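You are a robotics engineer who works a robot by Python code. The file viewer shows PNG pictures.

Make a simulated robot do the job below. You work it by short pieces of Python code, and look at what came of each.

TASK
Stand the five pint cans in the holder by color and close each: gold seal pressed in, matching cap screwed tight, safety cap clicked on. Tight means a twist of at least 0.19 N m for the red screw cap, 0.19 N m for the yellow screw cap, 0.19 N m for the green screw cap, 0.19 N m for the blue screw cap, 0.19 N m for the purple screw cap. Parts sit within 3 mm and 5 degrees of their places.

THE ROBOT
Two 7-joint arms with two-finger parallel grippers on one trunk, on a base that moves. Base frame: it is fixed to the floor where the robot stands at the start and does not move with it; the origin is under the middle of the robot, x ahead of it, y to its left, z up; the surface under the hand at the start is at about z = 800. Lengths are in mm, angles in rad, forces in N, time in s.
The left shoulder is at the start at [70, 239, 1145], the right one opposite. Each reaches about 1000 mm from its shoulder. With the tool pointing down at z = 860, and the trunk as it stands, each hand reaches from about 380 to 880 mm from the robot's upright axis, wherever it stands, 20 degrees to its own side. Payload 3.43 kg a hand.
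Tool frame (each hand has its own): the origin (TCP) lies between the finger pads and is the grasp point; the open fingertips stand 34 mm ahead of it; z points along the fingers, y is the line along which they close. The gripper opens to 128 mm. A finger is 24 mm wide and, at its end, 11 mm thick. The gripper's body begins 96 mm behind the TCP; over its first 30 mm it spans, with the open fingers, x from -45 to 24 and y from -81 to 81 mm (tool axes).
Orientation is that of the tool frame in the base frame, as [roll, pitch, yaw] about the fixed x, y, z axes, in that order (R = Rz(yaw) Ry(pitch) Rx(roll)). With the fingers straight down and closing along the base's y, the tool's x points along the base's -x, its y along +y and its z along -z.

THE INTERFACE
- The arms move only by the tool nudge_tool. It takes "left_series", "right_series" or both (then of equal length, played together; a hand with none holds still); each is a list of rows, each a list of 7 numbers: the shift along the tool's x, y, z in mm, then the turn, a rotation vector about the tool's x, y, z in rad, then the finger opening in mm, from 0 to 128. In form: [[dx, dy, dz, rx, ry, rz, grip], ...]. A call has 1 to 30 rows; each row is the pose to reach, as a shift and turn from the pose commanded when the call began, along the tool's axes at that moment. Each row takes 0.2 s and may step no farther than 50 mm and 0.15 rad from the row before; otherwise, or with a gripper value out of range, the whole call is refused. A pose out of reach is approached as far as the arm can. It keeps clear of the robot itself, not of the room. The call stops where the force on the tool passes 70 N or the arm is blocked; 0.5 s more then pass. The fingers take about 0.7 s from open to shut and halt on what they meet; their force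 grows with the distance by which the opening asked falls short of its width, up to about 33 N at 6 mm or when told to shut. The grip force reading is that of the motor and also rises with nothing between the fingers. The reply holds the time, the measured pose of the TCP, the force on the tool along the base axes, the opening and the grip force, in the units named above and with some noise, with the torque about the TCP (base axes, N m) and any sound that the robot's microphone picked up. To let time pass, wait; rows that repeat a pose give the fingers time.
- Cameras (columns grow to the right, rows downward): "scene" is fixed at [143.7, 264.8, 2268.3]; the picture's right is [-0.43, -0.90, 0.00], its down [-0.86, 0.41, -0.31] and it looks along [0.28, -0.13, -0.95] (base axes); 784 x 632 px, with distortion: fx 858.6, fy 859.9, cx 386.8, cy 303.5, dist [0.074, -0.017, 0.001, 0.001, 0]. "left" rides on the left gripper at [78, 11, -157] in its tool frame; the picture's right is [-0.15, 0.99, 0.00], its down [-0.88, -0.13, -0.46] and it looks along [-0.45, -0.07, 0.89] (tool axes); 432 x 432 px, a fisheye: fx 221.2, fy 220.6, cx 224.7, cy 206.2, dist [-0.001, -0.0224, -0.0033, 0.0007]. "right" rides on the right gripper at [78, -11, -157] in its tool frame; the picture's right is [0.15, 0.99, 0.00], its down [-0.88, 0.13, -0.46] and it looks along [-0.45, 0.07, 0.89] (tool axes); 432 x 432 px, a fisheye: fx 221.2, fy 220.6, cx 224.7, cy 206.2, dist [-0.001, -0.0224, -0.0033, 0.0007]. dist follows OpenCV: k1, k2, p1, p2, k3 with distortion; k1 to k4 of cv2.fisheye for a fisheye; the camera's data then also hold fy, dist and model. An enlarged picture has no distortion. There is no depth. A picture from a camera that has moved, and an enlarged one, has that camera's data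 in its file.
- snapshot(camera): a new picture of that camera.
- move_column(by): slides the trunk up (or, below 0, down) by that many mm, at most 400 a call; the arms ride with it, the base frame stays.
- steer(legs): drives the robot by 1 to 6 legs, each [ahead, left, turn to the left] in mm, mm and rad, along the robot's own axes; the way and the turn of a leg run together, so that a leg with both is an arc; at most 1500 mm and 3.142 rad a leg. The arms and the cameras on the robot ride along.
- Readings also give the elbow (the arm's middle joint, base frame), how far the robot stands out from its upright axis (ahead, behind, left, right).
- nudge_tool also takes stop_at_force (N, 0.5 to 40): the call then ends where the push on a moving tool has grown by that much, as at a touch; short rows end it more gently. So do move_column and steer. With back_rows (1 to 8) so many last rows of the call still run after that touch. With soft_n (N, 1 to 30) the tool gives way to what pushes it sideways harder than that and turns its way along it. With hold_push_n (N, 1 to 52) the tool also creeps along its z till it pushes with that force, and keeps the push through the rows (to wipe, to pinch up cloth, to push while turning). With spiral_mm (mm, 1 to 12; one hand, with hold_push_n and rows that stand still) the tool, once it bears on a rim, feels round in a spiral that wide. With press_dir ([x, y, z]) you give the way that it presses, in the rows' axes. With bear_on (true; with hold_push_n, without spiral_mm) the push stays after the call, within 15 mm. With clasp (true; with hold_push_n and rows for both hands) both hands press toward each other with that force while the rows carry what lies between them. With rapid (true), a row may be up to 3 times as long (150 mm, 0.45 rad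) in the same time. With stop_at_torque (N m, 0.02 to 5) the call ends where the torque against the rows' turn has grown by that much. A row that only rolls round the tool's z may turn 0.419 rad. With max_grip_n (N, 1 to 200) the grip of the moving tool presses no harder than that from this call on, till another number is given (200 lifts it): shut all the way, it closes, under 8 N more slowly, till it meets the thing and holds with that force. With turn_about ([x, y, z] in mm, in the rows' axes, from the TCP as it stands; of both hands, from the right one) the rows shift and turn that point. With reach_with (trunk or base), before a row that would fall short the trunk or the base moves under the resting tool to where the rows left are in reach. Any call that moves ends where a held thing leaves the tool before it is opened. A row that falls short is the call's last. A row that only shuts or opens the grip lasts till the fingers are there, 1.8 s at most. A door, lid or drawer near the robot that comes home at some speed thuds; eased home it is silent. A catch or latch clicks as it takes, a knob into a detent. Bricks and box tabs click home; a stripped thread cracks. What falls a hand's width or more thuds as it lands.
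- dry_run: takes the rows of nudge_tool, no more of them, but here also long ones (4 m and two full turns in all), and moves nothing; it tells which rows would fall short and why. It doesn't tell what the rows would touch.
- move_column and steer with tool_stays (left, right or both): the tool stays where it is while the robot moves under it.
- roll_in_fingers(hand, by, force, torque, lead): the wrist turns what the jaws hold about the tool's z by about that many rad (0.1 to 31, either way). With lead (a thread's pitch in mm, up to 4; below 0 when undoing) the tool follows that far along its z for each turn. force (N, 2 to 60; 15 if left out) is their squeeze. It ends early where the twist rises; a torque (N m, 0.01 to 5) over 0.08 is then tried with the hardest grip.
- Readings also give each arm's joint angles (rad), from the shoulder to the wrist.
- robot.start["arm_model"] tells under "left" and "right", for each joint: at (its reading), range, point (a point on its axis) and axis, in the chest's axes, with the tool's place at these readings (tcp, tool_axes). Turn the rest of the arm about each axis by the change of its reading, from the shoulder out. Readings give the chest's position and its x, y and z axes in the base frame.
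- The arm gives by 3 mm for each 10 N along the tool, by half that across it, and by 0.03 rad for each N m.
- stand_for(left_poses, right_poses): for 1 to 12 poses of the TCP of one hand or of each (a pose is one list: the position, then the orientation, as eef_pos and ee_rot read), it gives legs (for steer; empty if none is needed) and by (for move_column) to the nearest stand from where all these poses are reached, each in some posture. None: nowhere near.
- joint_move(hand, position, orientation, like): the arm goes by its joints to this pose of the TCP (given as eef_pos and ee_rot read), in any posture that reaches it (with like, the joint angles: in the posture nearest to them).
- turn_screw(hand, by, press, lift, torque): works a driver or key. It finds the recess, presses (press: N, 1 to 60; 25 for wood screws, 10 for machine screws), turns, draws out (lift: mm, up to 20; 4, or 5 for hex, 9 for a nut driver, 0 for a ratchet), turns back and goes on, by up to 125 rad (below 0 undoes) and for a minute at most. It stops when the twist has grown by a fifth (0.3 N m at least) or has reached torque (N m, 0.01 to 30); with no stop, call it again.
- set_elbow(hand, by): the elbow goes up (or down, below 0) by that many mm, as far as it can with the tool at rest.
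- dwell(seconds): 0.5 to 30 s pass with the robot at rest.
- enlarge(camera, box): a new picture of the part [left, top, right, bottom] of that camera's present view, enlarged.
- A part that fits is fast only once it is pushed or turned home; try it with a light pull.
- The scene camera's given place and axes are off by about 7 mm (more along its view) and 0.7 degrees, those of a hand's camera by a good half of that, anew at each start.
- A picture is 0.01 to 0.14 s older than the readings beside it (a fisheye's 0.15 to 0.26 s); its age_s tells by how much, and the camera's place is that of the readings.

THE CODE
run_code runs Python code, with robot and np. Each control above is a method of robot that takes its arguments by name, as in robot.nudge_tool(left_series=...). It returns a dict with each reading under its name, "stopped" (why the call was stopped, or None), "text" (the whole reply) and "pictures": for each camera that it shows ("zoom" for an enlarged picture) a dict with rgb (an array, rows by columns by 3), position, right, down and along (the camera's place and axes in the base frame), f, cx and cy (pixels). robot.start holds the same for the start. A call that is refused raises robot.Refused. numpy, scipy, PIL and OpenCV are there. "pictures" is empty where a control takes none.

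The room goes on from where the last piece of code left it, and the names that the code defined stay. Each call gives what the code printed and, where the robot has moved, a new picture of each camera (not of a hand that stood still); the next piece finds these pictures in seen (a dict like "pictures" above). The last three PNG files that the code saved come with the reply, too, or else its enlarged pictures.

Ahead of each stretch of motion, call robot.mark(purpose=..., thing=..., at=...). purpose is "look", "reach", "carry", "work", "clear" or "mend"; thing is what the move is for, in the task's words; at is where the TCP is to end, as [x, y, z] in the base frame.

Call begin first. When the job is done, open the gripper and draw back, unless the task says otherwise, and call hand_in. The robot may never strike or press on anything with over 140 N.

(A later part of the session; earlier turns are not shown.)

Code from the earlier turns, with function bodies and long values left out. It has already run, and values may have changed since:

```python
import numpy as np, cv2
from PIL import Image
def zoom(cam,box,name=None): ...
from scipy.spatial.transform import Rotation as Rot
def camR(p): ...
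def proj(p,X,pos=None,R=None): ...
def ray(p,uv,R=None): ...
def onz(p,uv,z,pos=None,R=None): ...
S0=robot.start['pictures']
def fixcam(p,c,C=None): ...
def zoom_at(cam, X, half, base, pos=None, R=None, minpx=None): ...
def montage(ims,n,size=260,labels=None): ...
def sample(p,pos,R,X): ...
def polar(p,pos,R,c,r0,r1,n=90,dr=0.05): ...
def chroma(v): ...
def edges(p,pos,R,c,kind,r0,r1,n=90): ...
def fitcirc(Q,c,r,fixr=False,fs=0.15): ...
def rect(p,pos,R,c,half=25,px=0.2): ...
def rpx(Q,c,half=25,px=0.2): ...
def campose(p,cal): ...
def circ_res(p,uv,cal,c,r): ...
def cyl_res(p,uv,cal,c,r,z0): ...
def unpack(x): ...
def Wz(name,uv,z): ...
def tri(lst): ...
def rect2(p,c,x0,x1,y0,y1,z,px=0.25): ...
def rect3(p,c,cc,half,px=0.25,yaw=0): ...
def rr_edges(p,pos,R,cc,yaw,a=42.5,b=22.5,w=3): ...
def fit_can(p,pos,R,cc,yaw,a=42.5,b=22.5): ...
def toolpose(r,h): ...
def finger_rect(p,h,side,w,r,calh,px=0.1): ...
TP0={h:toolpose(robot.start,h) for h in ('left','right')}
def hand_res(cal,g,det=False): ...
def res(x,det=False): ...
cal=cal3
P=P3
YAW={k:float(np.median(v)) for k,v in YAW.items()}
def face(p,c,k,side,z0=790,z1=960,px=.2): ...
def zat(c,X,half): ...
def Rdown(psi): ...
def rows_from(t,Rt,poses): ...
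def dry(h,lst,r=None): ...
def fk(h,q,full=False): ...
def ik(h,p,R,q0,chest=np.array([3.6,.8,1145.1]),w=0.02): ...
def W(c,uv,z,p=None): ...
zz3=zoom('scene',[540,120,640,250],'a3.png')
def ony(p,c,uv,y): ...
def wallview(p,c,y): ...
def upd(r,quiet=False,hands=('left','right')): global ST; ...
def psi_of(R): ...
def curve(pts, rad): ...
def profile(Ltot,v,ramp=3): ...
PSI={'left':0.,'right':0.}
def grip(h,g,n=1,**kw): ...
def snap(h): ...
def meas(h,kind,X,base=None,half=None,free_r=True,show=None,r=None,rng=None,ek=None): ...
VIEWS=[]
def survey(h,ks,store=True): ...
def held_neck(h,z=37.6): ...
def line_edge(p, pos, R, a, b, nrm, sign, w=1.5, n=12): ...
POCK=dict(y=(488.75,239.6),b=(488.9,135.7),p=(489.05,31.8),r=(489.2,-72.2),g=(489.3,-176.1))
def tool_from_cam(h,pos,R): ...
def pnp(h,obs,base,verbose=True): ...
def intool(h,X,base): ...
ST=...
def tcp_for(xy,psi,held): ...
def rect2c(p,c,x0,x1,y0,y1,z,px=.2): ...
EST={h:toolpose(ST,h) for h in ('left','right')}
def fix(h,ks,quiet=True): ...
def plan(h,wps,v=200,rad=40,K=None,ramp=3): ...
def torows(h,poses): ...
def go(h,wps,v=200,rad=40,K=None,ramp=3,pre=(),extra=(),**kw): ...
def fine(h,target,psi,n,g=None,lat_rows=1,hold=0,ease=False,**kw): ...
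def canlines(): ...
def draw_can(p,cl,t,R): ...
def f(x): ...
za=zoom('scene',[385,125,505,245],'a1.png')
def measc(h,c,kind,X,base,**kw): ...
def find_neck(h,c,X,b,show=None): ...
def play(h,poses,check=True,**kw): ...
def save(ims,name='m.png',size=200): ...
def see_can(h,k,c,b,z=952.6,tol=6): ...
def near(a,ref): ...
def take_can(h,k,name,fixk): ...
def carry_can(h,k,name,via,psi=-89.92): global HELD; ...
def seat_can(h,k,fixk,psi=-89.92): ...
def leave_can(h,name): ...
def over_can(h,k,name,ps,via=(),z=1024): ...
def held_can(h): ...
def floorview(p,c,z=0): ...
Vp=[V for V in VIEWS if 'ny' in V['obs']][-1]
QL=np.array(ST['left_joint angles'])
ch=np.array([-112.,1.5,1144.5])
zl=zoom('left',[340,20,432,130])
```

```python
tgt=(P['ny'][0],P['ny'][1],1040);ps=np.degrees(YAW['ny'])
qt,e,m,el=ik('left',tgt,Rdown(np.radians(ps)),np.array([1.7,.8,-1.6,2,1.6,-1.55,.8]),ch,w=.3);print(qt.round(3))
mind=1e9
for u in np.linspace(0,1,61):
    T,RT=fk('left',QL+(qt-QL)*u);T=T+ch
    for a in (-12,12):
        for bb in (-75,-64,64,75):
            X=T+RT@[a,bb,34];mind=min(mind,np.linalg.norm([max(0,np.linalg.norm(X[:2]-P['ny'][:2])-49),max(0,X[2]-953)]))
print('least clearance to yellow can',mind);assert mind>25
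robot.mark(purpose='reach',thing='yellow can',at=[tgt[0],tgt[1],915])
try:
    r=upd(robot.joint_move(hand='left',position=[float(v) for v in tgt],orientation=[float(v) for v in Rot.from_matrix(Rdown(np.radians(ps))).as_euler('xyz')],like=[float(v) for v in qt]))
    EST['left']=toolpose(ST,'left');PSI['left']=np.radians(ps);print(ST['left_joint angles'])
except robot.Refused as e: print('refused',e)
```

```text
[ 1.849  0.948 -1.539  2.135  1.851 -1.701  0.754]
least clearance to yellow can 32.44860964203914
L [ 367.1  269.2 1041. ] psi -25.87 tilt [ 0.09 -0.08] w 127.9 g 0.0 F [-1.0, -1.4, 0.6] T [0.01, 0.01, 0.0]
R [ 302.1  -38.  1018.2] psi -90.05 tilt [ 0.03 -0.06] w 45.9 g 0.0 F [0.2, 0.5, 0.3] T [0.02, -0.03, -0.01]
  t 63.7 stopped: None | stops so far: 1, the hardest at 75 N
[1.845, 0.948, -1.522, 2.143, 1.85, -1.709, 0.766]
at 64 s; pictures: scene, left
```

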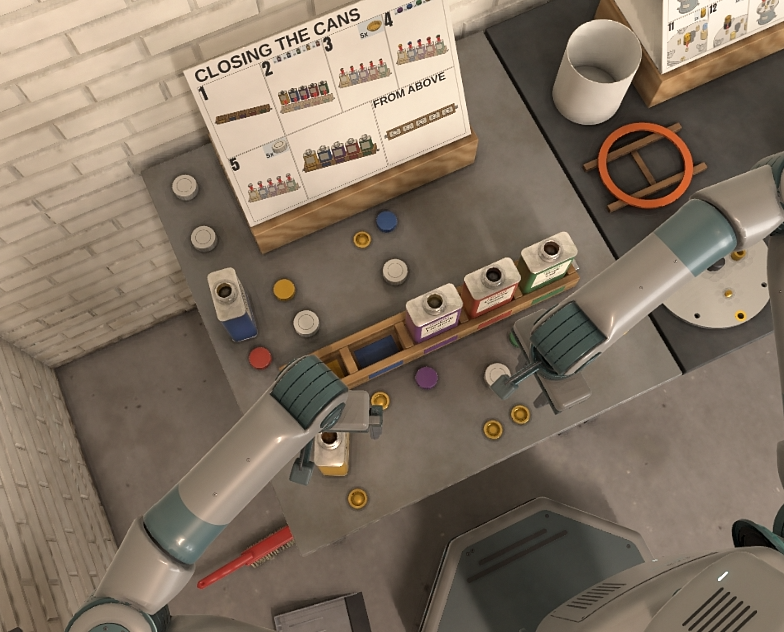

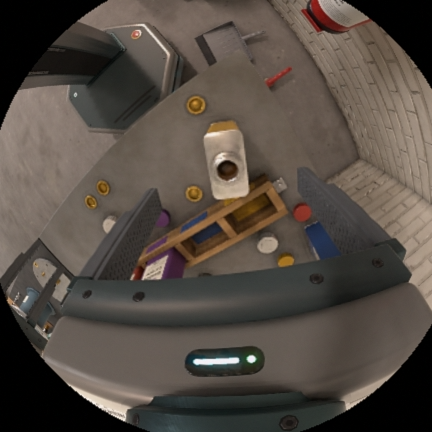

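```python
take_can('left','ny','yellow can',['s2','s3','s4','s5','w3','cr'])
carry_can('left','y','yellow can',[])
```

```text
fix with {'s2': 90, 's3': 90, 's4': 90, 's5': 90, 'w3': 90, 'cr': 86}
pnp tool [ 366.74  268.52 1039.24] psi -26.03 tilt [ 0.06 -0.08] | minus reading [-0.36 -0.68 -1.76] [ 0.    0.02 -0.16] dcal [ 1.25 -0.03 -0.94] [-0.9 -0.4  0.4]
   est was off by [0.36 0.68 1.76] [-0.   -0.02  0.16]
ny neck [366.66 268.97 952.6 ] moved [ 0.17 -0.08] r 12.24 88 by size [366.6 269.  952.8] top [366.6 269. ] yaw -26.16
L [366.8 270.5 916.9] psi -25.87 tilt [-0.27 -0.03] w 67.8 g 0.0 F [0.0, -0.2, 1.2] T [0.02, -0.01, -0.02]
  t 65.8 stopped: None | left joints allow a turn about the tool's z of: [3.665, -2.094] stops so far: 1, the hardest at 75 N
L [366.6 270.3 916.4] psi -25.99 tilt [-0.25  0.02] w 45.9 g 33.0 F [0.5, -1.4, -0.3] T [0.04, 0.03, -0.03]
  t 66.8 stopped: None | left joints allow a turn about the tool's z of: [3.665, -2.094] stops so far: 1, the hardest at 75 N
held neck in tool [  0.    -0.13 -36.03] 85 top [ 0.12 -0.09] [42.79 22.92] yaw -0.05 foot x -0.68
L [488.5 241.8 964.9] psi -89.76 tilt [-0.38 -0.  ] w 45.9 g 33.0 F [-0.1, -0.7, -4.1] T [-0.03, 0.01, 0.0]
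  t 70.4 stopped: None | left joints allow a turn about the tool's z of: [2.443, -3.491] stops so far: 1, the hardest at 75 N
at 70 s; pictures: scene, left, m.png
```

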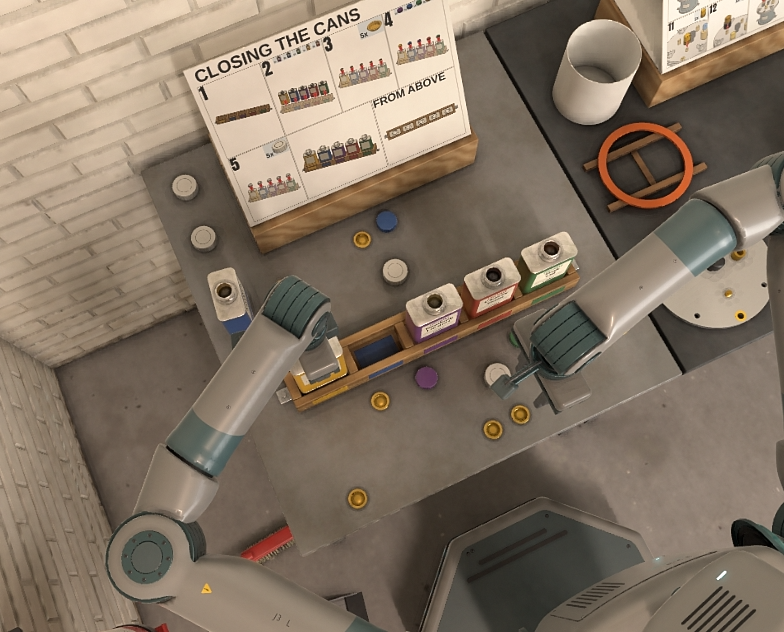

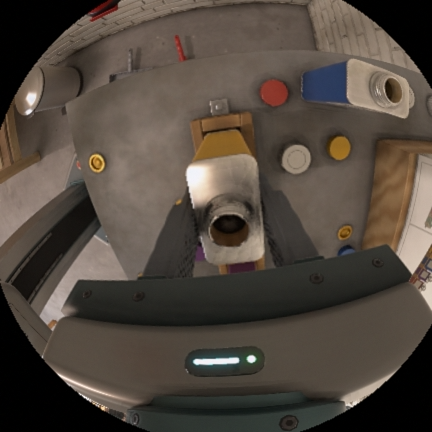

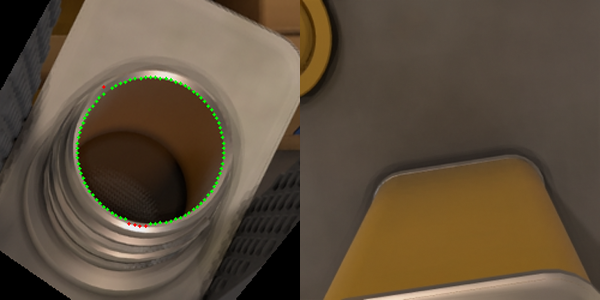

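```python
seat_can('left','y',['w3','s1','s5','nb','cr','cy'])
```

```text
fix with {'w3': 90, 's1': 27, 's5': 90, 'nb': 90, 'cr': 77, 'cy': 80}
pnp tool [489.   240.31 965.76] psi -89.89 tilt [-0.44 -0.11] | minus reading [ 0.5  -1.49  0.86] [-0.11  0.06 -0.13] dcal [ 3.16  1.64 -0.78] [ 0.4 -1.2  0.5]
   est was off by [-0.11 -0.71 -2.76] [ 0.11 -0.44 -0.03]
held neck in tool [ 3.300e-01 -3.000e-02 -3.665e+01] 77 top [ 0.5  -0.11] [42.66 22.85] yaw -0.06 foot x -0.56
foot [488.1  240.42 851.82] pocket (488.75, 239.6)
L [488.7 239.9 959.6] psi -89.70 tilt [0.26 0.52] w 45.9 g 32.8 F [0.5, 1.2, -3.1] T [-0.04, -0.01, -0.03]
  t 71.9 stopped: stopped in row 5 (left hand): the force on the tool changed by as much as was asked; the commanded pose now lies on the row's line, as far along as the tool got | left joints allow a turn about the tool's z of: [2.443, -3.491] stops so far: 1, the hardest at 75 N stopped in row 5 (left hand): the force on the tool changed by as much as was asked; the commanded pose now lies on the row's line, as far along as the tool got
foot z by reading 845.6540617825552
at 72 s; pictures: scene, left, m.png
```

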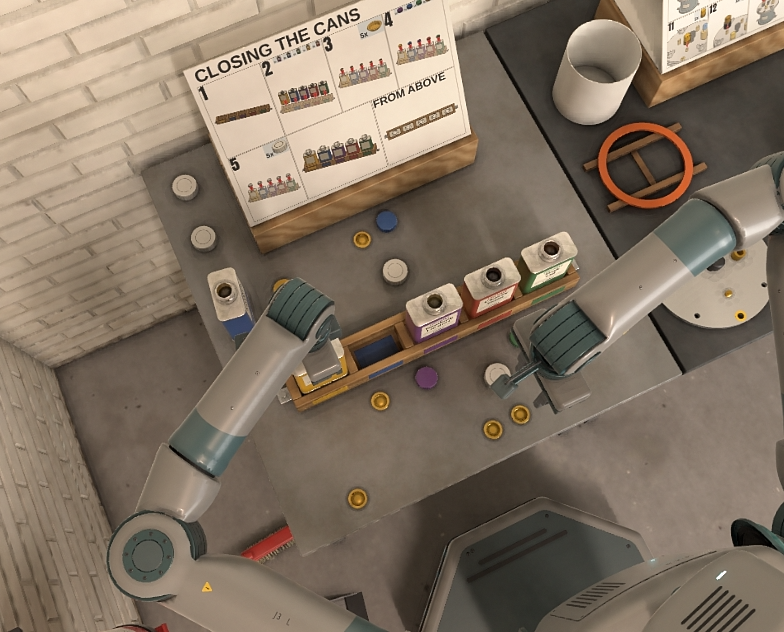

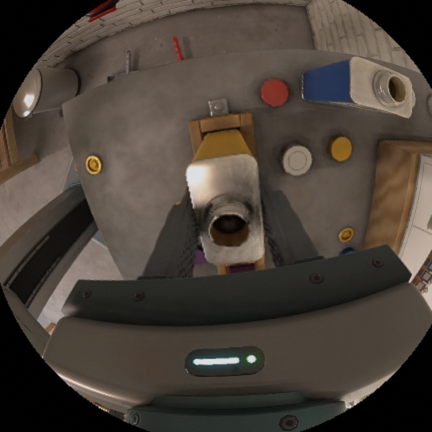

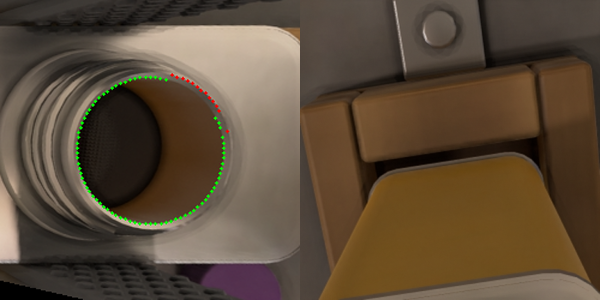

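```python
c,b=fix('left',['w3','s5','nb','cr','cy']);v=held_can('left');t,Rt=EST['left'];L=150.6+v[2]
foot=t+Rt@[v[0],v[1],L];print('foot',foot.round(2),POCK['y'])
pz=zoom_at('left',t+Rt@[40,0,L],45,b,*campose(b,c))
Image.fromarray(np.hstack([rect2c(pz,c,450,530,245,315,842,.125),rect2c(pz,c,450,530,245,315,foot[2]+1.5,.125)])).save('a1.png')
ps_=zoom('scene',[285,335,365,410],'a2.png')
```

```text
fix with {'w3': 90, 's5': 90, 'nb': 90, 'cr': 75, 'cy': 62}
pnp tool [488.18 238.62 957.94] psi -89.86 tilt [0.22 0.51] | minus reading [-0.52 -1.28 -1.66] [-0.01  0.04 -0.16] dcal [ 3.06 -1.06 -0.4 ] [-1.7  1.2  1.5]
   est was off by [0.52 1.28 1.66] [ 0.01 -0.04  0.16]
held neck in tool [ -0.14  -0.14 -35.76] 77 top [ 0.08 -0.1 ] [42.77 22.99] yaw -0.04 foot x -0.69
foot [488.48 239.5  843.1 ] (488.75, 239.6)
at 72 s; pictures: m.png, a1.png, a2.png
```

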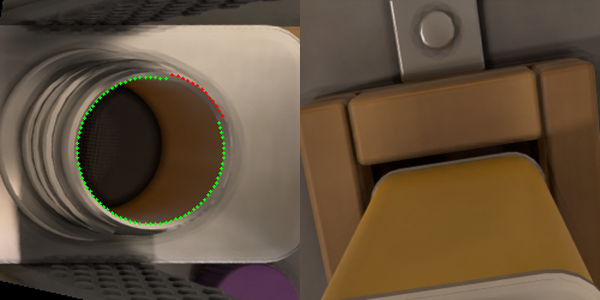

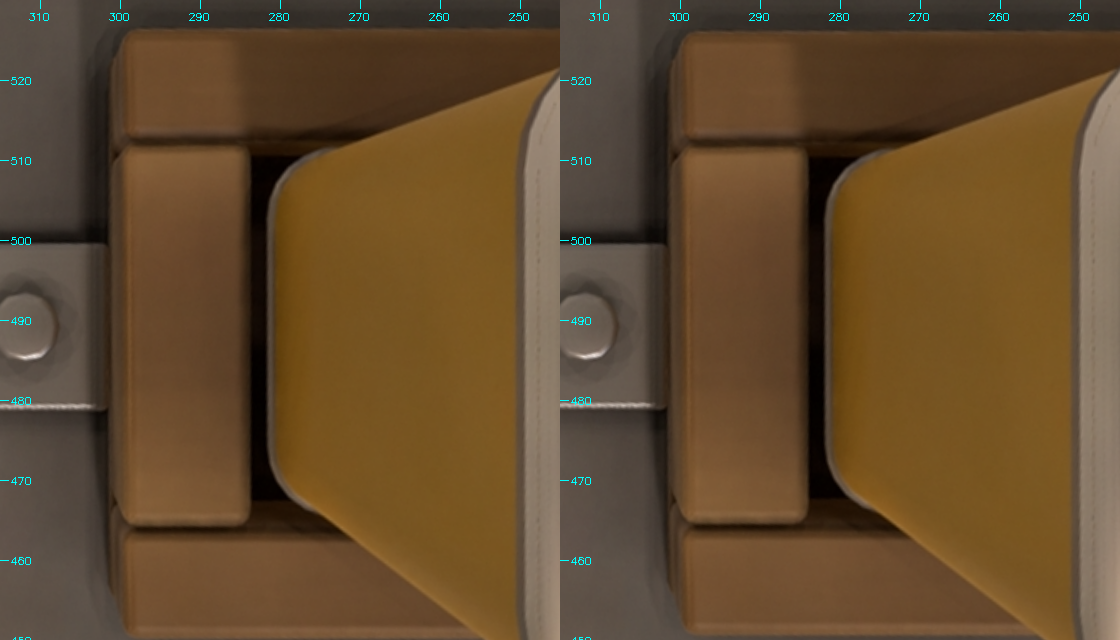

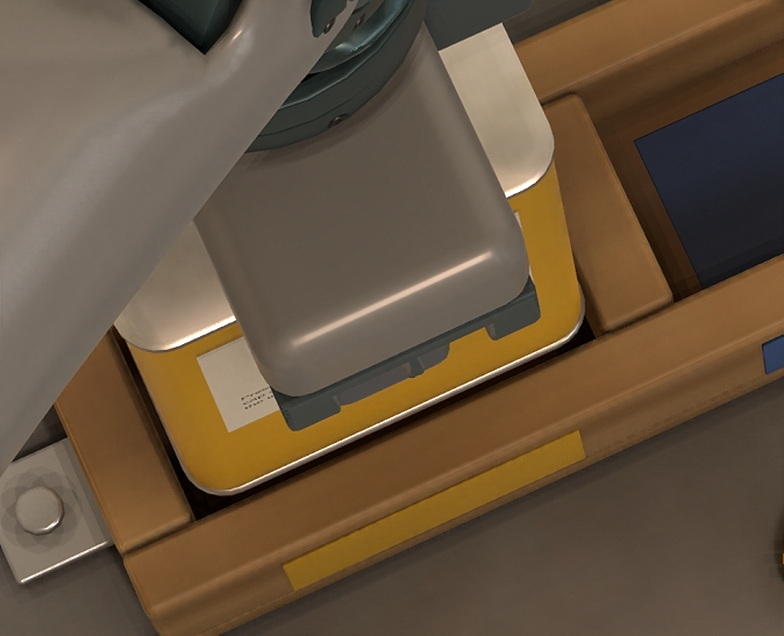

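```python
def sink(h,dx,dy,L,first=0.5):
    t,Rt=EST[h];zf=811+L;z0=t[2]
    zs=[z0+first,z0+first,z0-1.5,z0-4,z0-8]+list(np.linspace(z0-13,zf+3.5,5))+[zf+1,zf-.5,zf-1.5,zf-2.5]
    r=play(h,[(np.r_[t[0]+dx,t[1]+dy,z],Rt,0.) for z in zs],check=False,stop_at_force=7)
    print('foot z by reading',ST[h+'_eef_pos'][2]-L)
sink('left',-0.2,1.1,L)
```

```text
L [488.3 240.8 926. ] psi -89.82 tilt [0.21 0.17] w 45.9 g 33.6 F [-0.8, 2.6, 0.7] T [0.04, 0.19, -0.04]
  t 75.0 stopped: None | left joints allow a turn about the tool's z of: [2.443, -3.491] stops so far: 1, the hardest at 75 N
foot z by reading 811.1572480371842
at 75 s; pictures: scene, left
```

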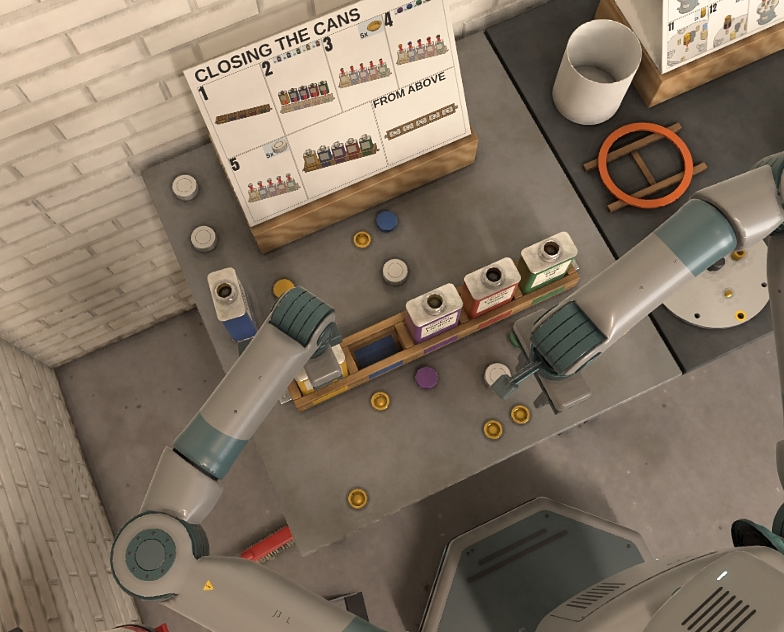

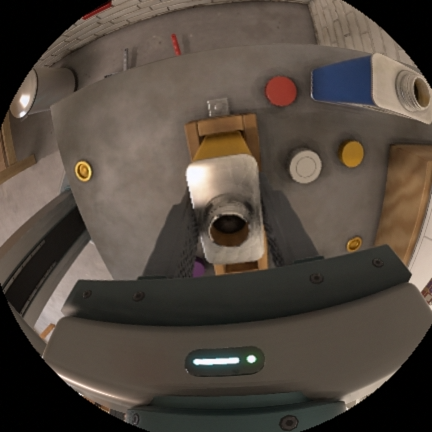

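```python
c,b=fix('left',['w3','s5','s1','cr','cy']);t=EST['left'][0];print('neck z',t[2]+35.8);assert t[2]+35.8<964.5
leave_can('left','yellow can')
over_can('left','nb','blue can',np.degrees(YAW['nb']));save([snap('left')['rgb']],size=60)
```

```text
fix with {'w3': 90, 's5': 90, 's1': 88, 'cr': 77, 'cy': 79}
pnp tool [487.94 239.14 925.6 ] psi -89.94 tilt [0.02 0.21] | minus reading [-0.36 -1.66 -0.4 ] [ 0.04  0.19 -0.12] dcal [ 1.8   0.58 -0.39] [-0.8  0.4 -0.9]
   est was off by [ 0.03  0.58 -2.26] [ 0.3  -0.2   0.08]
neck z 961.4002416753542
L [488.3 241.2 925.9] psi -89.70 tilt [-0.09  0.17] w 65.8 g 0.1 F [0.9, -0.4, 0.0] T [-0.02, 0.01, 0.03]
  t 76.6 stopped: None | left joints allow a turn about the tool's z of: [2.443, -3.491] stops so far: 1, the hardest at 75 N
L [ 648.4  328.3 1001.7] psi -7.60 tilt [0.24 0.06] w 78.0 g 0.0 F [0.2, -0.2, 0.4] T [0.04, 0.0, 0.0]
  t 80.7 stopped: None | left joints allow a turn about the tool's z of: [3.316, -2.618] stops so far: 1, the hardest at 75 N
at 81 s; pictures: scene, left, m.png
```

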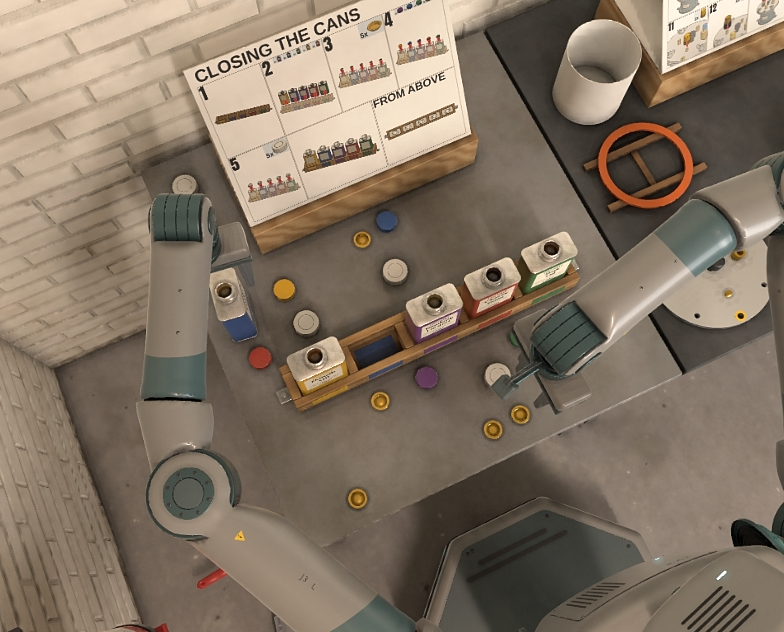

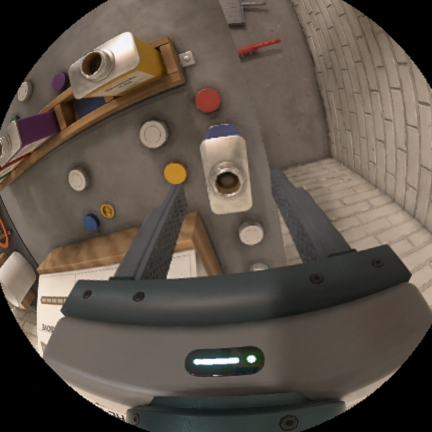

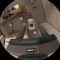

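```python
take_can('left','nb','blue can',['w2','w3','w4','s1','cr','cy'])
carry_can('left','b','blue can',[(600,135.7,-89.92)])
```

```text
fix with {'w2': 90, 'w3': 90, 'w4': 90, 's1': 90, 'cr': 83, 'cy': 69}
pnp tool [ 648.84  326.88 1002.76] psi -7.67 tilt [ 0.19 -0.01] | minus reading [ 0.44 -1.42  1.06] [-0.07  0.05 -0.07] dcal [ 1.36  0.55 -2.1 ] [-0.8  2.3  1.8]
   est was off by [ 1.02  0.01 -0.76] [0.01 0.19 0.15]
nb neck [650.11 326.68 952.6 ] moved [ 0.25 -0.21] r 12.23 85 by size [650.1 326.7 952.7] top [649.9 326.6] yaw -7.75
L [651.6 327.3 911.6] psi -7.54 tilt [-0.   -0.03] w 67.9 g 0.2 F [0.3, -0.4, 0.5] T [0.0, -0.01, -0.03]
  t 82.4 stopped: None | left joints allow a turn about the tool's z of: [3.316, -2.618] stops so far: 1, the hardest at 75 N
L [650.4 327.9 912.9] psi -7.54 tilt [-0.02 -0.15] w 45.8 g 32.7 F [-0.5, -0.2, 0.6] T [-0.04, -0.05, 0.02]
  t 83.7 stopped: None | left joints allow a turn about the tool's z of: [3.316, -2.618] stops so far: 1, the hardest at 75 N
held neck in tool [  0.67  -0.1  -39.98] 75 top [ 1.02 -0.1 ] [42.65 22.88] yaw 0.01 foot x -0.15
L [490.1 136.  960.7] psi -89.42 tilt [0.15 0.12] w 45.8 g 32.5 F [0.5, -0.8, -3.6] T [-0.01, 0.02, 0.0]
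  t 89.3 stopped: None | left joints allow a turn about the tool's z of: [2.618, -3.316] stops so far: 1, the hardest at 75 N
at 89 s; pictures: scene, left, m.png
```

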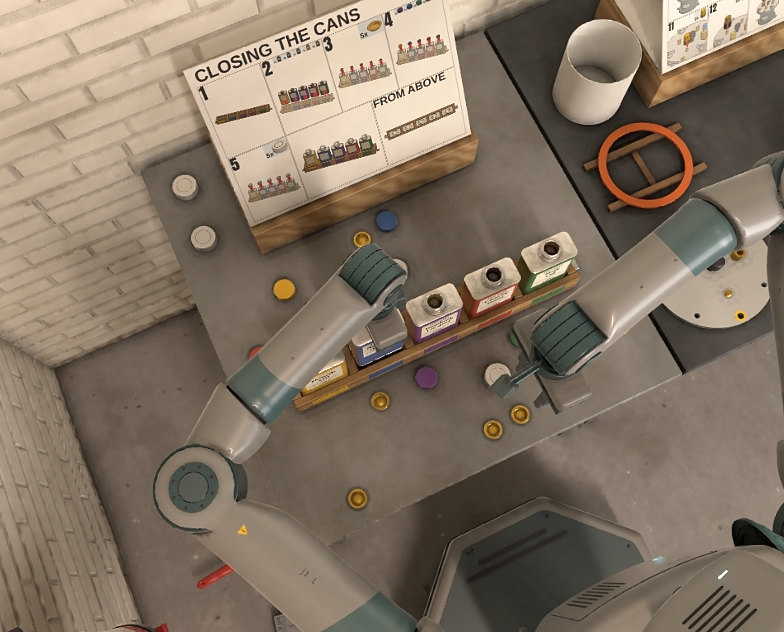

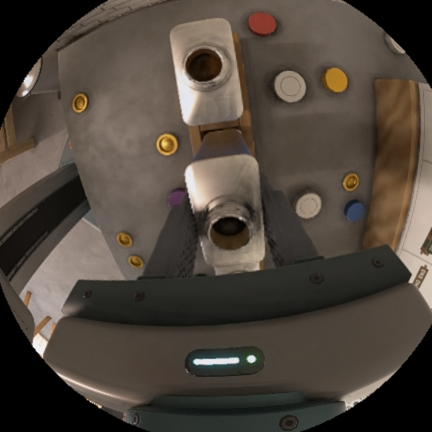

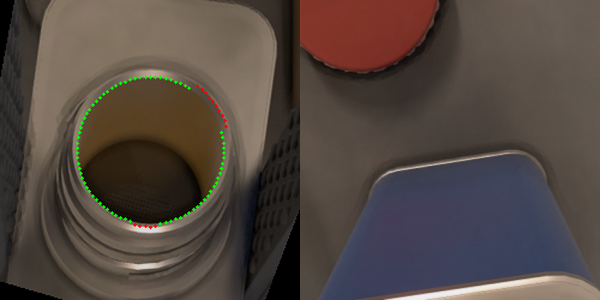

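```python
c,b=fix('left',['w3','w4','s1','s2','s3','s5','cr']);v=held_can('left');t,Rt=EST['left'];L=150.6+v[2]
pz=zoom_at('left',t+Rt@[40,0,L],45,b,*campose(b,c))
foot=t+Rt@[v[0]-.8,v[1],L];print('foot',foot.round(2),POCK['b'])
Image.fromarray(np.hstack([rect2c(pz,c,450,530,141,211,842,.125),rect2c(pz,c,450,530,141,211,foot[2]+1.5,.125)])).save('a1.png')
```

```text
fix with {'w3': 90, 'w4': 90, 's1': 90, 's2': 90, 's3': 90, 's5': 90, 'cr': 70}
pnp tool [490.02 134.62 961.53] psi -89.67 tilt [0.02 0.14] | minus reading [-0.08 -1.38  0.83] [ 0.03  0.13 -0.26] dcal [ 1.77  1.05 -2.  ] [-0.9  0.6 -0.3]
   est was off by [-1.02  0.41  1.47] [-0.15  0.02 -0.25]
held neck in tool [  2.94   0.49 -44.17] 60 top [3.72 0.13] [41.04 22.15] yaw 0.01 foot x 1.03
foot [490.54 137.02 855.1 ] (488.9, 135.7)
at 89 s; pictures: m.png, a1.png
```

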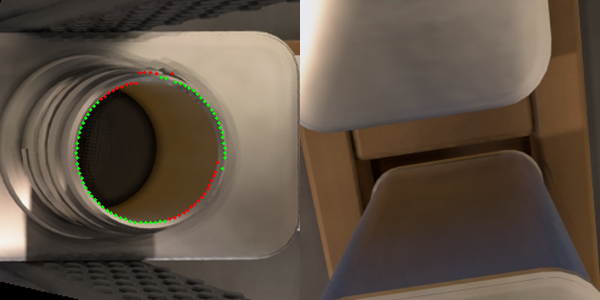

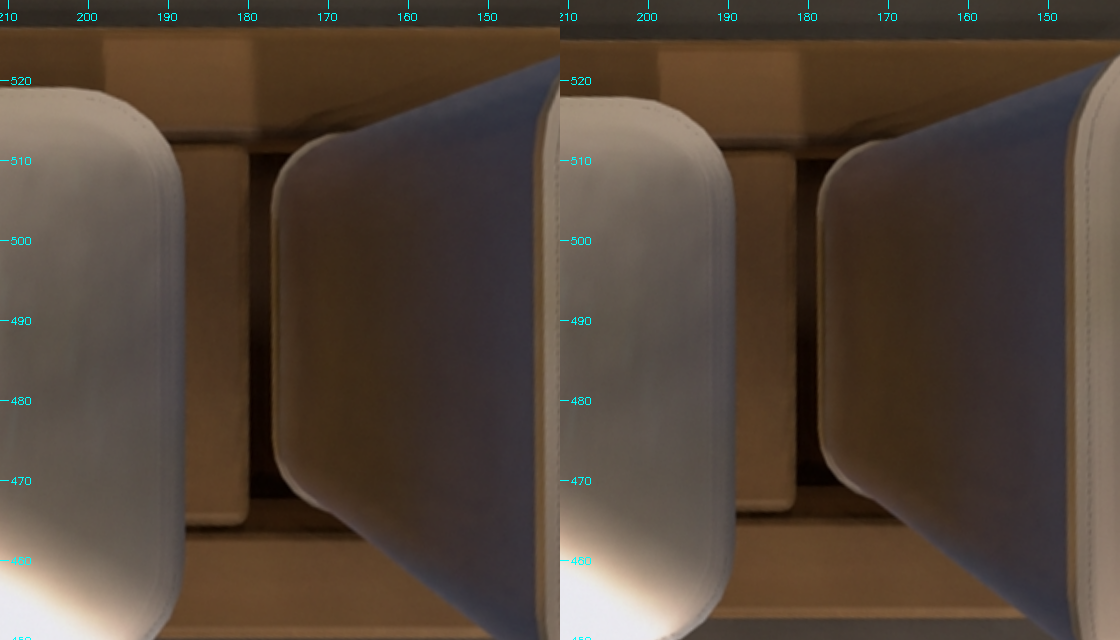

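```python
t,Rt=EST['left'];L=110.6;Rg=Rdown(np.radians(-89.92))
foot=t+Rt@[0,0,L]+[-1.6,.5,0];tx=foot[:2];zf=811+L;z0=t[2]
zs=[z0-1,z0-2.5,z0-5,z0-8,z0-11]+list(np.linspace(z0-16,zf+3.5,5))+[zf+1,zf-.5,zf-1.5,zf-2.5]
r=play('left',[(np.r_[tx,z],Rg,0.) for z in zs],check=False,stop_at_force=7);print('foot z',ST['left_eef_pos'][2]-L)
```

```text
L [488.6 136.5 920.9] psi -89.93 tilt [-0.03  0.06] w 45.8 g 32.9 F [1.1, 0.0, -1.6] T [-0.03, -0.03, 0.01]
  t 93.0 stopped: stopped in row 14 (left hand): the force on the tool changed by as much as was asked; the commanded pose now lies on the row's line, as far along as the tool got | left joints allow a turn about the tool's z of: [2.618, -3.316] stops so far: 1, the hardest at 75 N stopped in row 14 (left hand): the force on the tool changed by as much as was asked; the commanded pose now lies on the row's line, as far along as the tool got
foot z 810.3
at 93 s; pictures: scene, left
```

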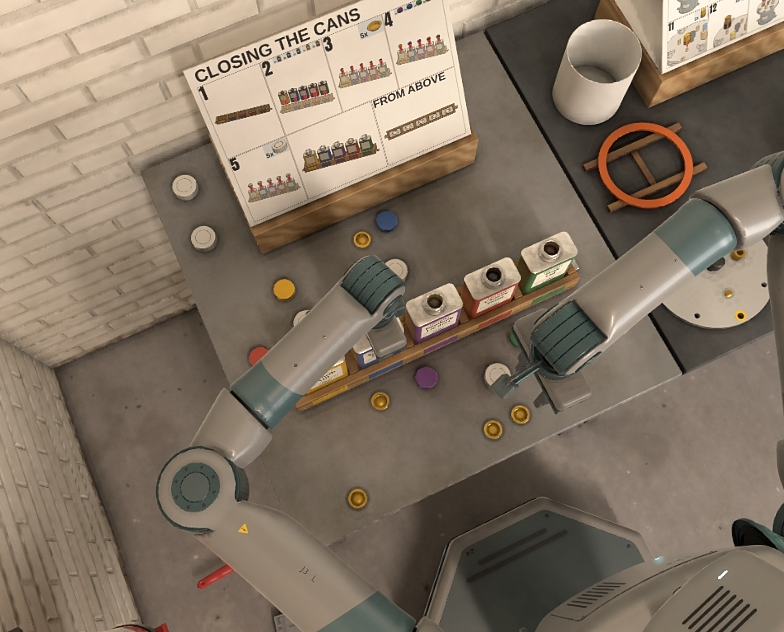

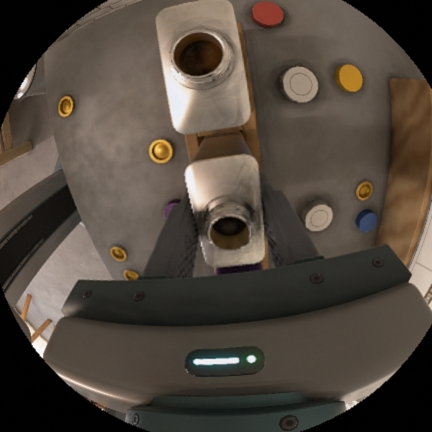

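```python
c,b=fix('right',['s2','s3','s4','s5','w5','cp'])
zh=zoom('scene',[485,305,615,415],'a1.png')
def draw_boxes(p,t,Rt,boxes):
    im=p['rgb'].copy()
    for (x0,x1,y0,y1,z0,z1),col in boxes:
        V=np.array([[x,y,z] for x in (x0,x1) for y in (y0,y1) for z in (z0,z1)],float);uv=np.round(proj(p,V@Rt.T+t,*campose(p,cal['scene']))).astype(int)
        for i in range(8):
            for j in range(i):
                if bin(i^j).count('1')==1: cv2.line(im,tuple(uv[i].tolist()),tuple(uv[j].tolist()),col,1)
    return im
Vz=[V for V in VIEWS if V['h']=='right' and 'c' in V and abs(V['pose'][0][2]-968.3)<.2][0];tz,Rz=tool_from_cam('right',*campose(Vz['base'],Vz['c']))
B=[((-24,24,-65,65,-150,-96),(255,255,0)),((-55,-30,-20,20,-185,-125),(255,0,0)),((62,100,-35,0,-190,-148),(0,255,0))]
Image.fromarray(draw_boxes(za,tz,Rz,B)).save('a2.png');Image.fromarray(draw_boxes(zh,*EST['right'],B)).save('a1.png');Image.fromarray(draw_boxes(zz3,*TP0['right'],B)).save('a3.png')
```

```text
s5 fail
fix with {'s2': 90, 's3': 90, 's4': 90, 'w5': 90, 'cp': 87}
pnp tool [ 301.84  -39.2  1018.47] psi -89.94 tilt [0.15 0.11] | minus reading [-0.66 -0.7   0.37] [ 0.11 -0.12  0.1 ] dcal [-0.52  1.1   0.99] [1.4 0.7 0.2]
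   est was off by [ 1.46  1.7  -1.27] [-0.16  0.12 -0.1 ]
at 93 s; pictures: a2.png, a1.png, a3.png
```

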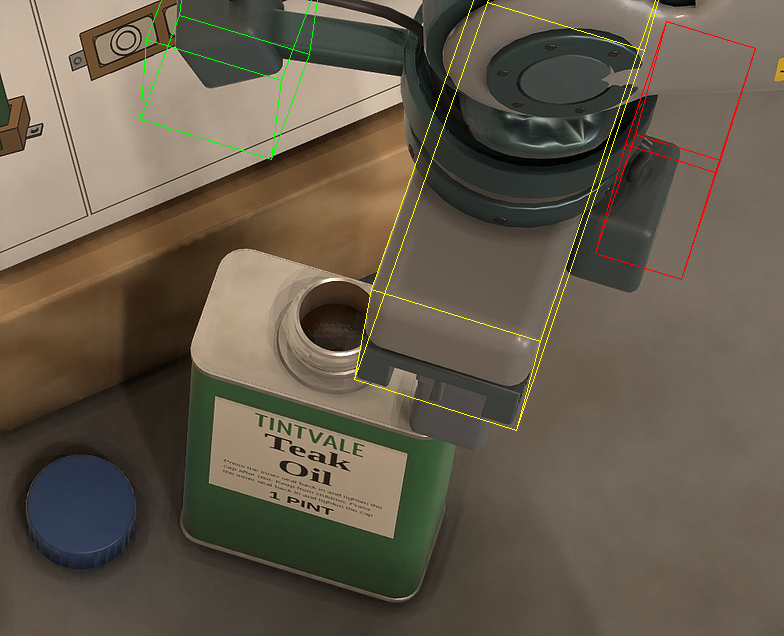

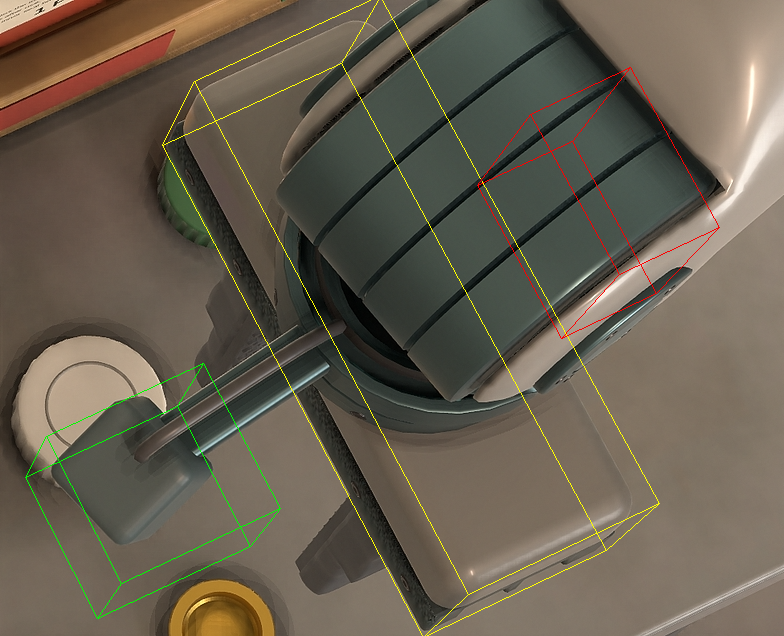

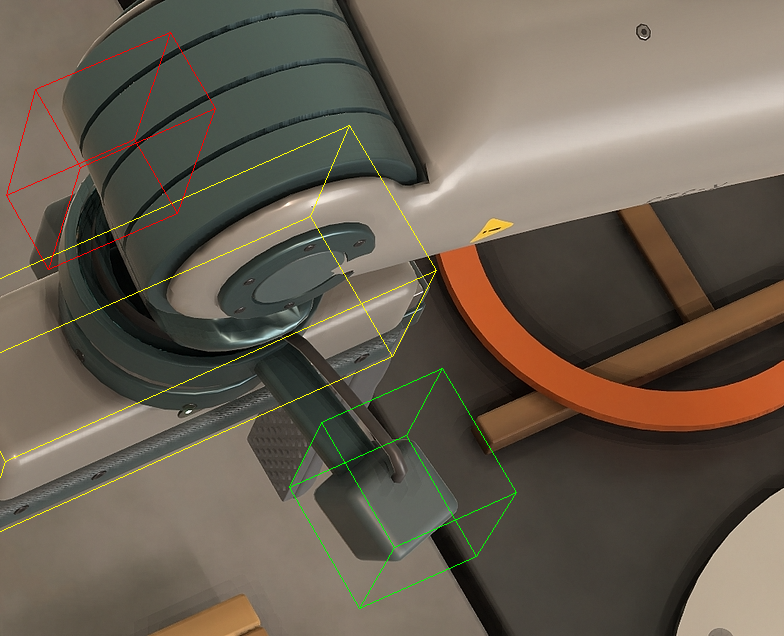

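```python
c,b=fix('left',['w3','w4','s1','s2','s5','cy']);t=EST['left'][0];print('neck z',t[2]+40);assert t[2]+40<964.5
leave_can('left','blue can')
x,y=P['s2'][:2];robot.mark(purpose='reach',thing='gold seal',at=[x,y,838])
r=go('left',[(t[0],t[1],1016,None),(x,y,1016,0,46),(x,y,853,0,46)],v=180,rad=[22,30],extra=(None,None));save([snap('left')['rgb']],size=60)
```

```text
fix with {'w3': 90, 'w4': 90, 's1': 90, 's2': 90, 's5': 90, 'cy': 83}
pnp tool [488.56 135.48 922.  ] psi -90.14 tilt [-0.06  0.04] | minus reading [-0.04 -1.02  1.1 ] [-0.01  0.03 -0.21] dcal [ 2.62 -0.44 -1.21] [ 0.9  1.1 -2. ]
   est was off by [ 0.04  1.02 -1.1 ] [ 0.01 -0.03  0.21]
neck z 961.9964572087331
L [489.3 136.1 921.8] psi -89.93 tilt [-0.03  0.06] w 65.9 g 0.0 F [-0.2, 1.0, 0.7] T [-0.02, -0.04, 0.05]
  t 93.6 stopped: None | left joints allow a turn about the tool's z of: [2.618, -3.316] stops so far: 1, the hardest at 75 N
L [410.9 166.4 854.5] psi 0.09 tilt [ 0.29 -0.03] w 46.8 g 0.0 F [-0.1, 0.3, 0.0] T [0.02, 0.01, -0.03]
  t 98.4 stopped: None | left joints allow a turn about the tool's z of: [4.363, -1.571] stops so far: 1, the hardest at 75 N
at 98 s; pictures: scene, left, m.png
```

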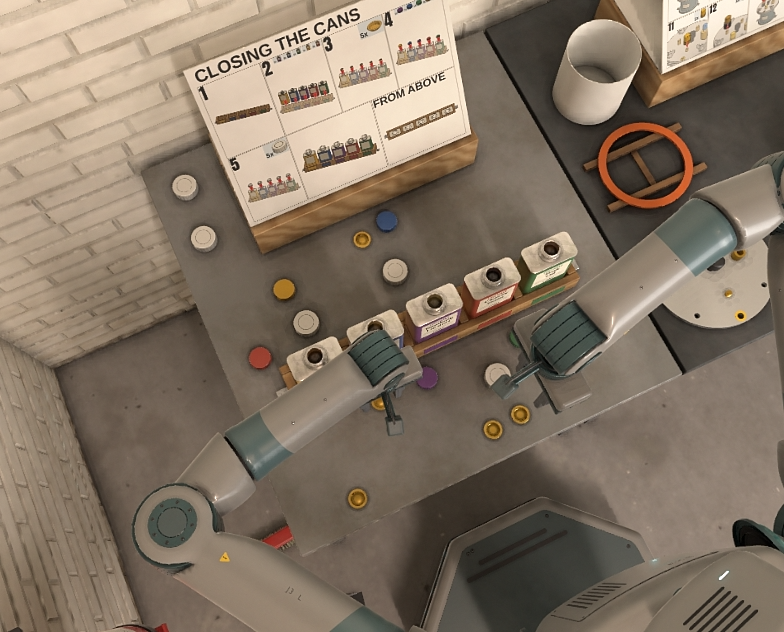

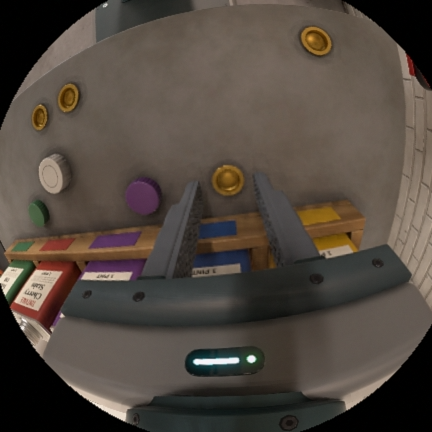

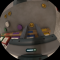

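```python
c,b=fix('left',['s2','s3','s4','s5','w5','cp']);t,Rt=EST['left']
sh=[];m=measc('left',c,'s',P['s2'],b,show=sh);print(m['c'].round(2),m['r'],m['c3'].round(2),'in tool',(Rt.T@(m['c']-t)).round(2))
pz=zoom_at('left',t+Rt@[0,0,34],42,b,*campose(b,c));im=cv2.resize(pz['rgb'],None,fx=2,fy=2,interpolation=cv2.INTER_CUBIC)
im=np.clip(im*1.5,0,255).astype(np.uint8)
w=46/2+.87
for sd in (-1,1):
    V=np.array([[11.8,sd*w,0],[11.8,sd*w,33.87],[-11.8,sd*w,33.87],[-11.8,sd*w,0]]);uv=(proj(pz,V@Rt.T+t,*campose(pz,c))+.5)*2-.5
    cv2.polylines(im,[np.round(uv).astype(np.int32)],False,(0,255,0),1)
Image.fromarray(im).save('a1.png')
ims=[]
for k in ('s4','s3','w5','cp'):
    p=zoom_at('left',P[k],30,b,*campose(b,c));pos,R=campose(p,c);d=(P[k]-pos);d[2]=0;d/=np.linalg.norm(d);e=np.cross([0,0,1],d)
    ss=np.arange(-26,26,.125);zs=np.arange(845,780,-.125)
    X=np.r_[P[k][:2],0]+ss[None,:,None]*e+zs[:,None,None]*np.array([0,0,1.]);ims.append(np.clip(sample(p,pos,R,X)*1.4,0,255).astype(np.uint8))
Image.fromarray(np.hstack(ims)).save('a2.png')
```

```text
fix with {'s2': 90, 's3': 90, 's4': 90, 's5': 90, 'w5': 90, 'cp': 58}
pnp tool [410.65 165.54 856.41] psi -0.03 tilt [ 0.19 -0.11] | minus reading [-0.25 -0.86  1.91] [-0.08  0.1  -0.12] dcal [ 0.64  1.44 -2.54] [-2.6 -1.7 -0.4]
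   est was off by [-1.64  0.66 -3.41] [0.11 0.19 0.03]
[409.03 166.17 806.95] 15.503633723077527 [409.01 166.18 806.99] in tool [ 1.79  0.73 49.45]
at 98 s; pictures: a1.png, a2.png
```

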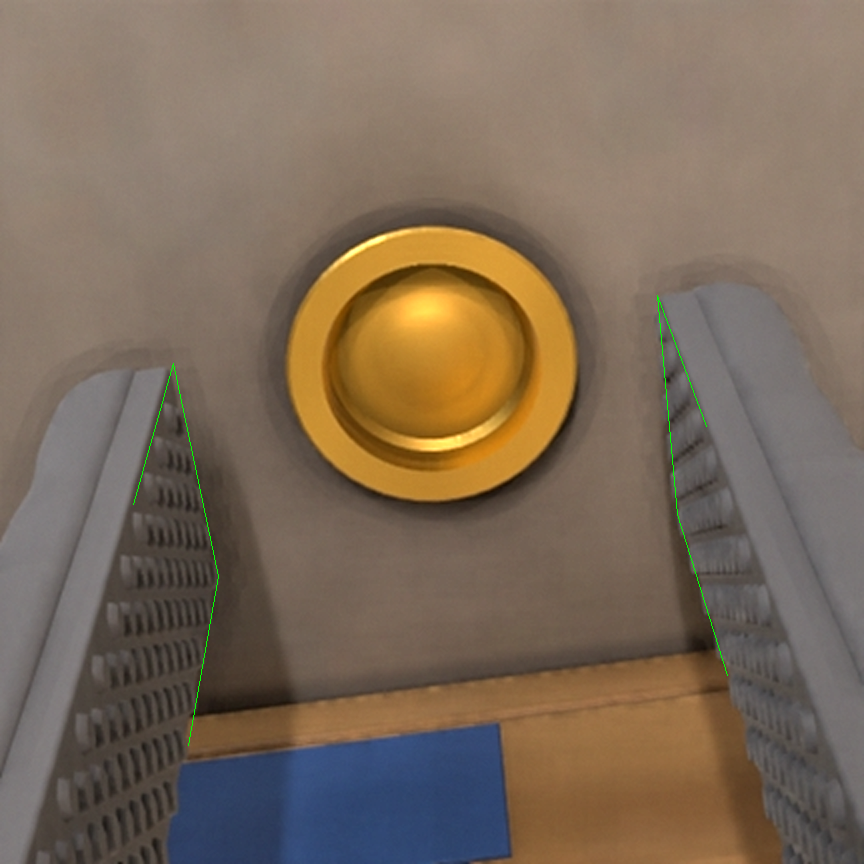

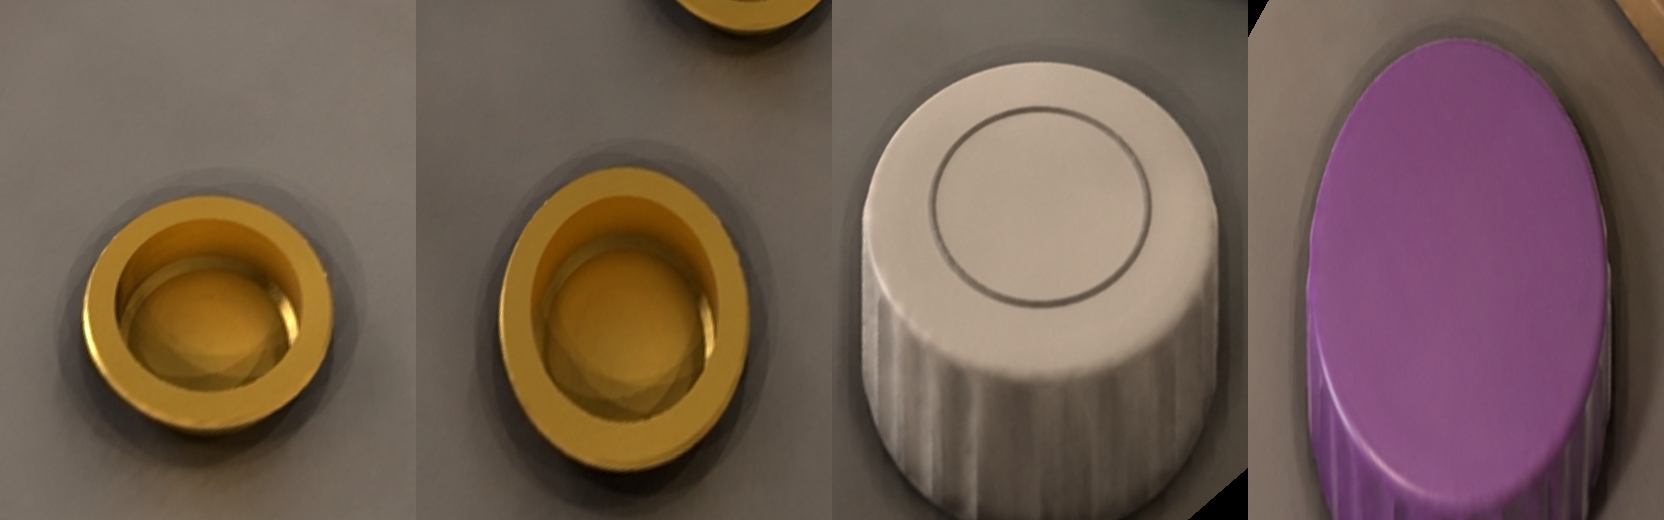

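```python
def part_in_tool(h,kind,guess,**kw):
    b=snap(h);t,Rt=tool_from_cam(h,*campose(b,cal[h]));sh=[]
    m=meas(h,kind,t+Rt@np.array(guess,float),b,**kw);m=meas(h,kind,m['c3'],b,show=sh,**kw)
    v=intool(h,m['c3'],b);print(kind,'in tool',v.round(2),'n',m['n']);return v,m,sh
x,y=P['s2'][:2]
r=fine('left',(x,y,837.5),0,5,g=40,lat_rows=2,ease=True,hold=2,stop_at_force=4)
v,m,sh=part_in_tool('left','s',[0,0,30.6]);save(sh)
```

```text
L [408.7 167.2 834.9] psi 0.09 tilt [0.17 0.03] w 40.0 g 0.8 F [-0.8, 2.0, 2.4] T [0.09, 0.04, 0.0]
  t 100.1 stopped: None | left joints allow a turn about the tool's z of: [4.363, -1.571] stops so far: 1, the hardest at 75 N
s in tool [-0.21 -0.92 27.84] n 90
at 100 s; pictures: scene, left, m.png
```

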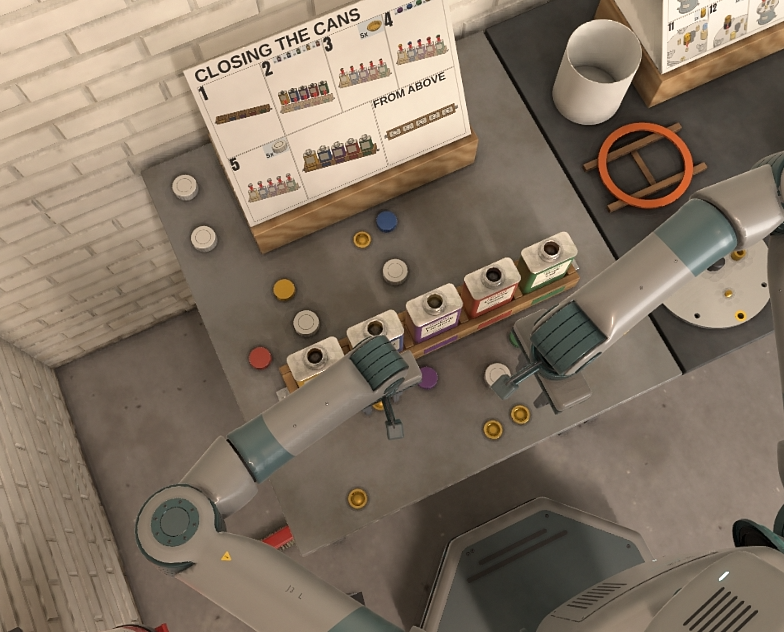

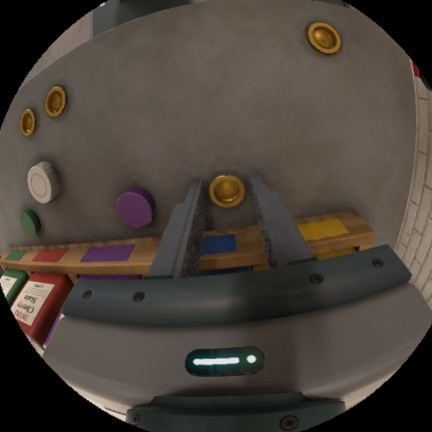

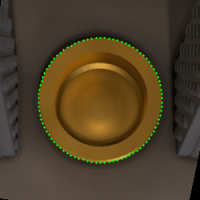

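```python
t,Rt=EST['left'];t=t+Rt@[-.2,-.9,-3.0]
r=play('left',[(t,Rt,40.),(t,Rt,36.),(t,Rt,0.)],check=False)
r=upd(robot.dwell(seconds=0.5),hands=('left',))
v,m,sh=part_in_tool('left','s',[0,0,30.6]);save(sh+[m['p']['rgb']],size=400)
```

```text
L [409.3 167.  836. ] psi 0.03 tilt [ 0.11 -0.09] w 29.7 g 32.8 F [0.4, -1.0, -0.3] T [0.01, 0.02, -0.02]
  t 100.9 stopped: None | left joints allow a turn about the tool's z of: [4.363, -1.571] stops so far: 1, the hardest at 75 N
L [408.8 166.8 836.1] psi 0.03 tilt [ 0.11 -0.09] w 29.7 g 33.4 F [0.3, 0.7, 0.6] T [-0.01, 0.03, -0.01]
  t 101.4 stopped: None | stops so far: 1, the hardest at 75 N
s in tool [-0.15  0.   28.7 ] n 83
at 101 s; pictures: scene, left, m.png
```

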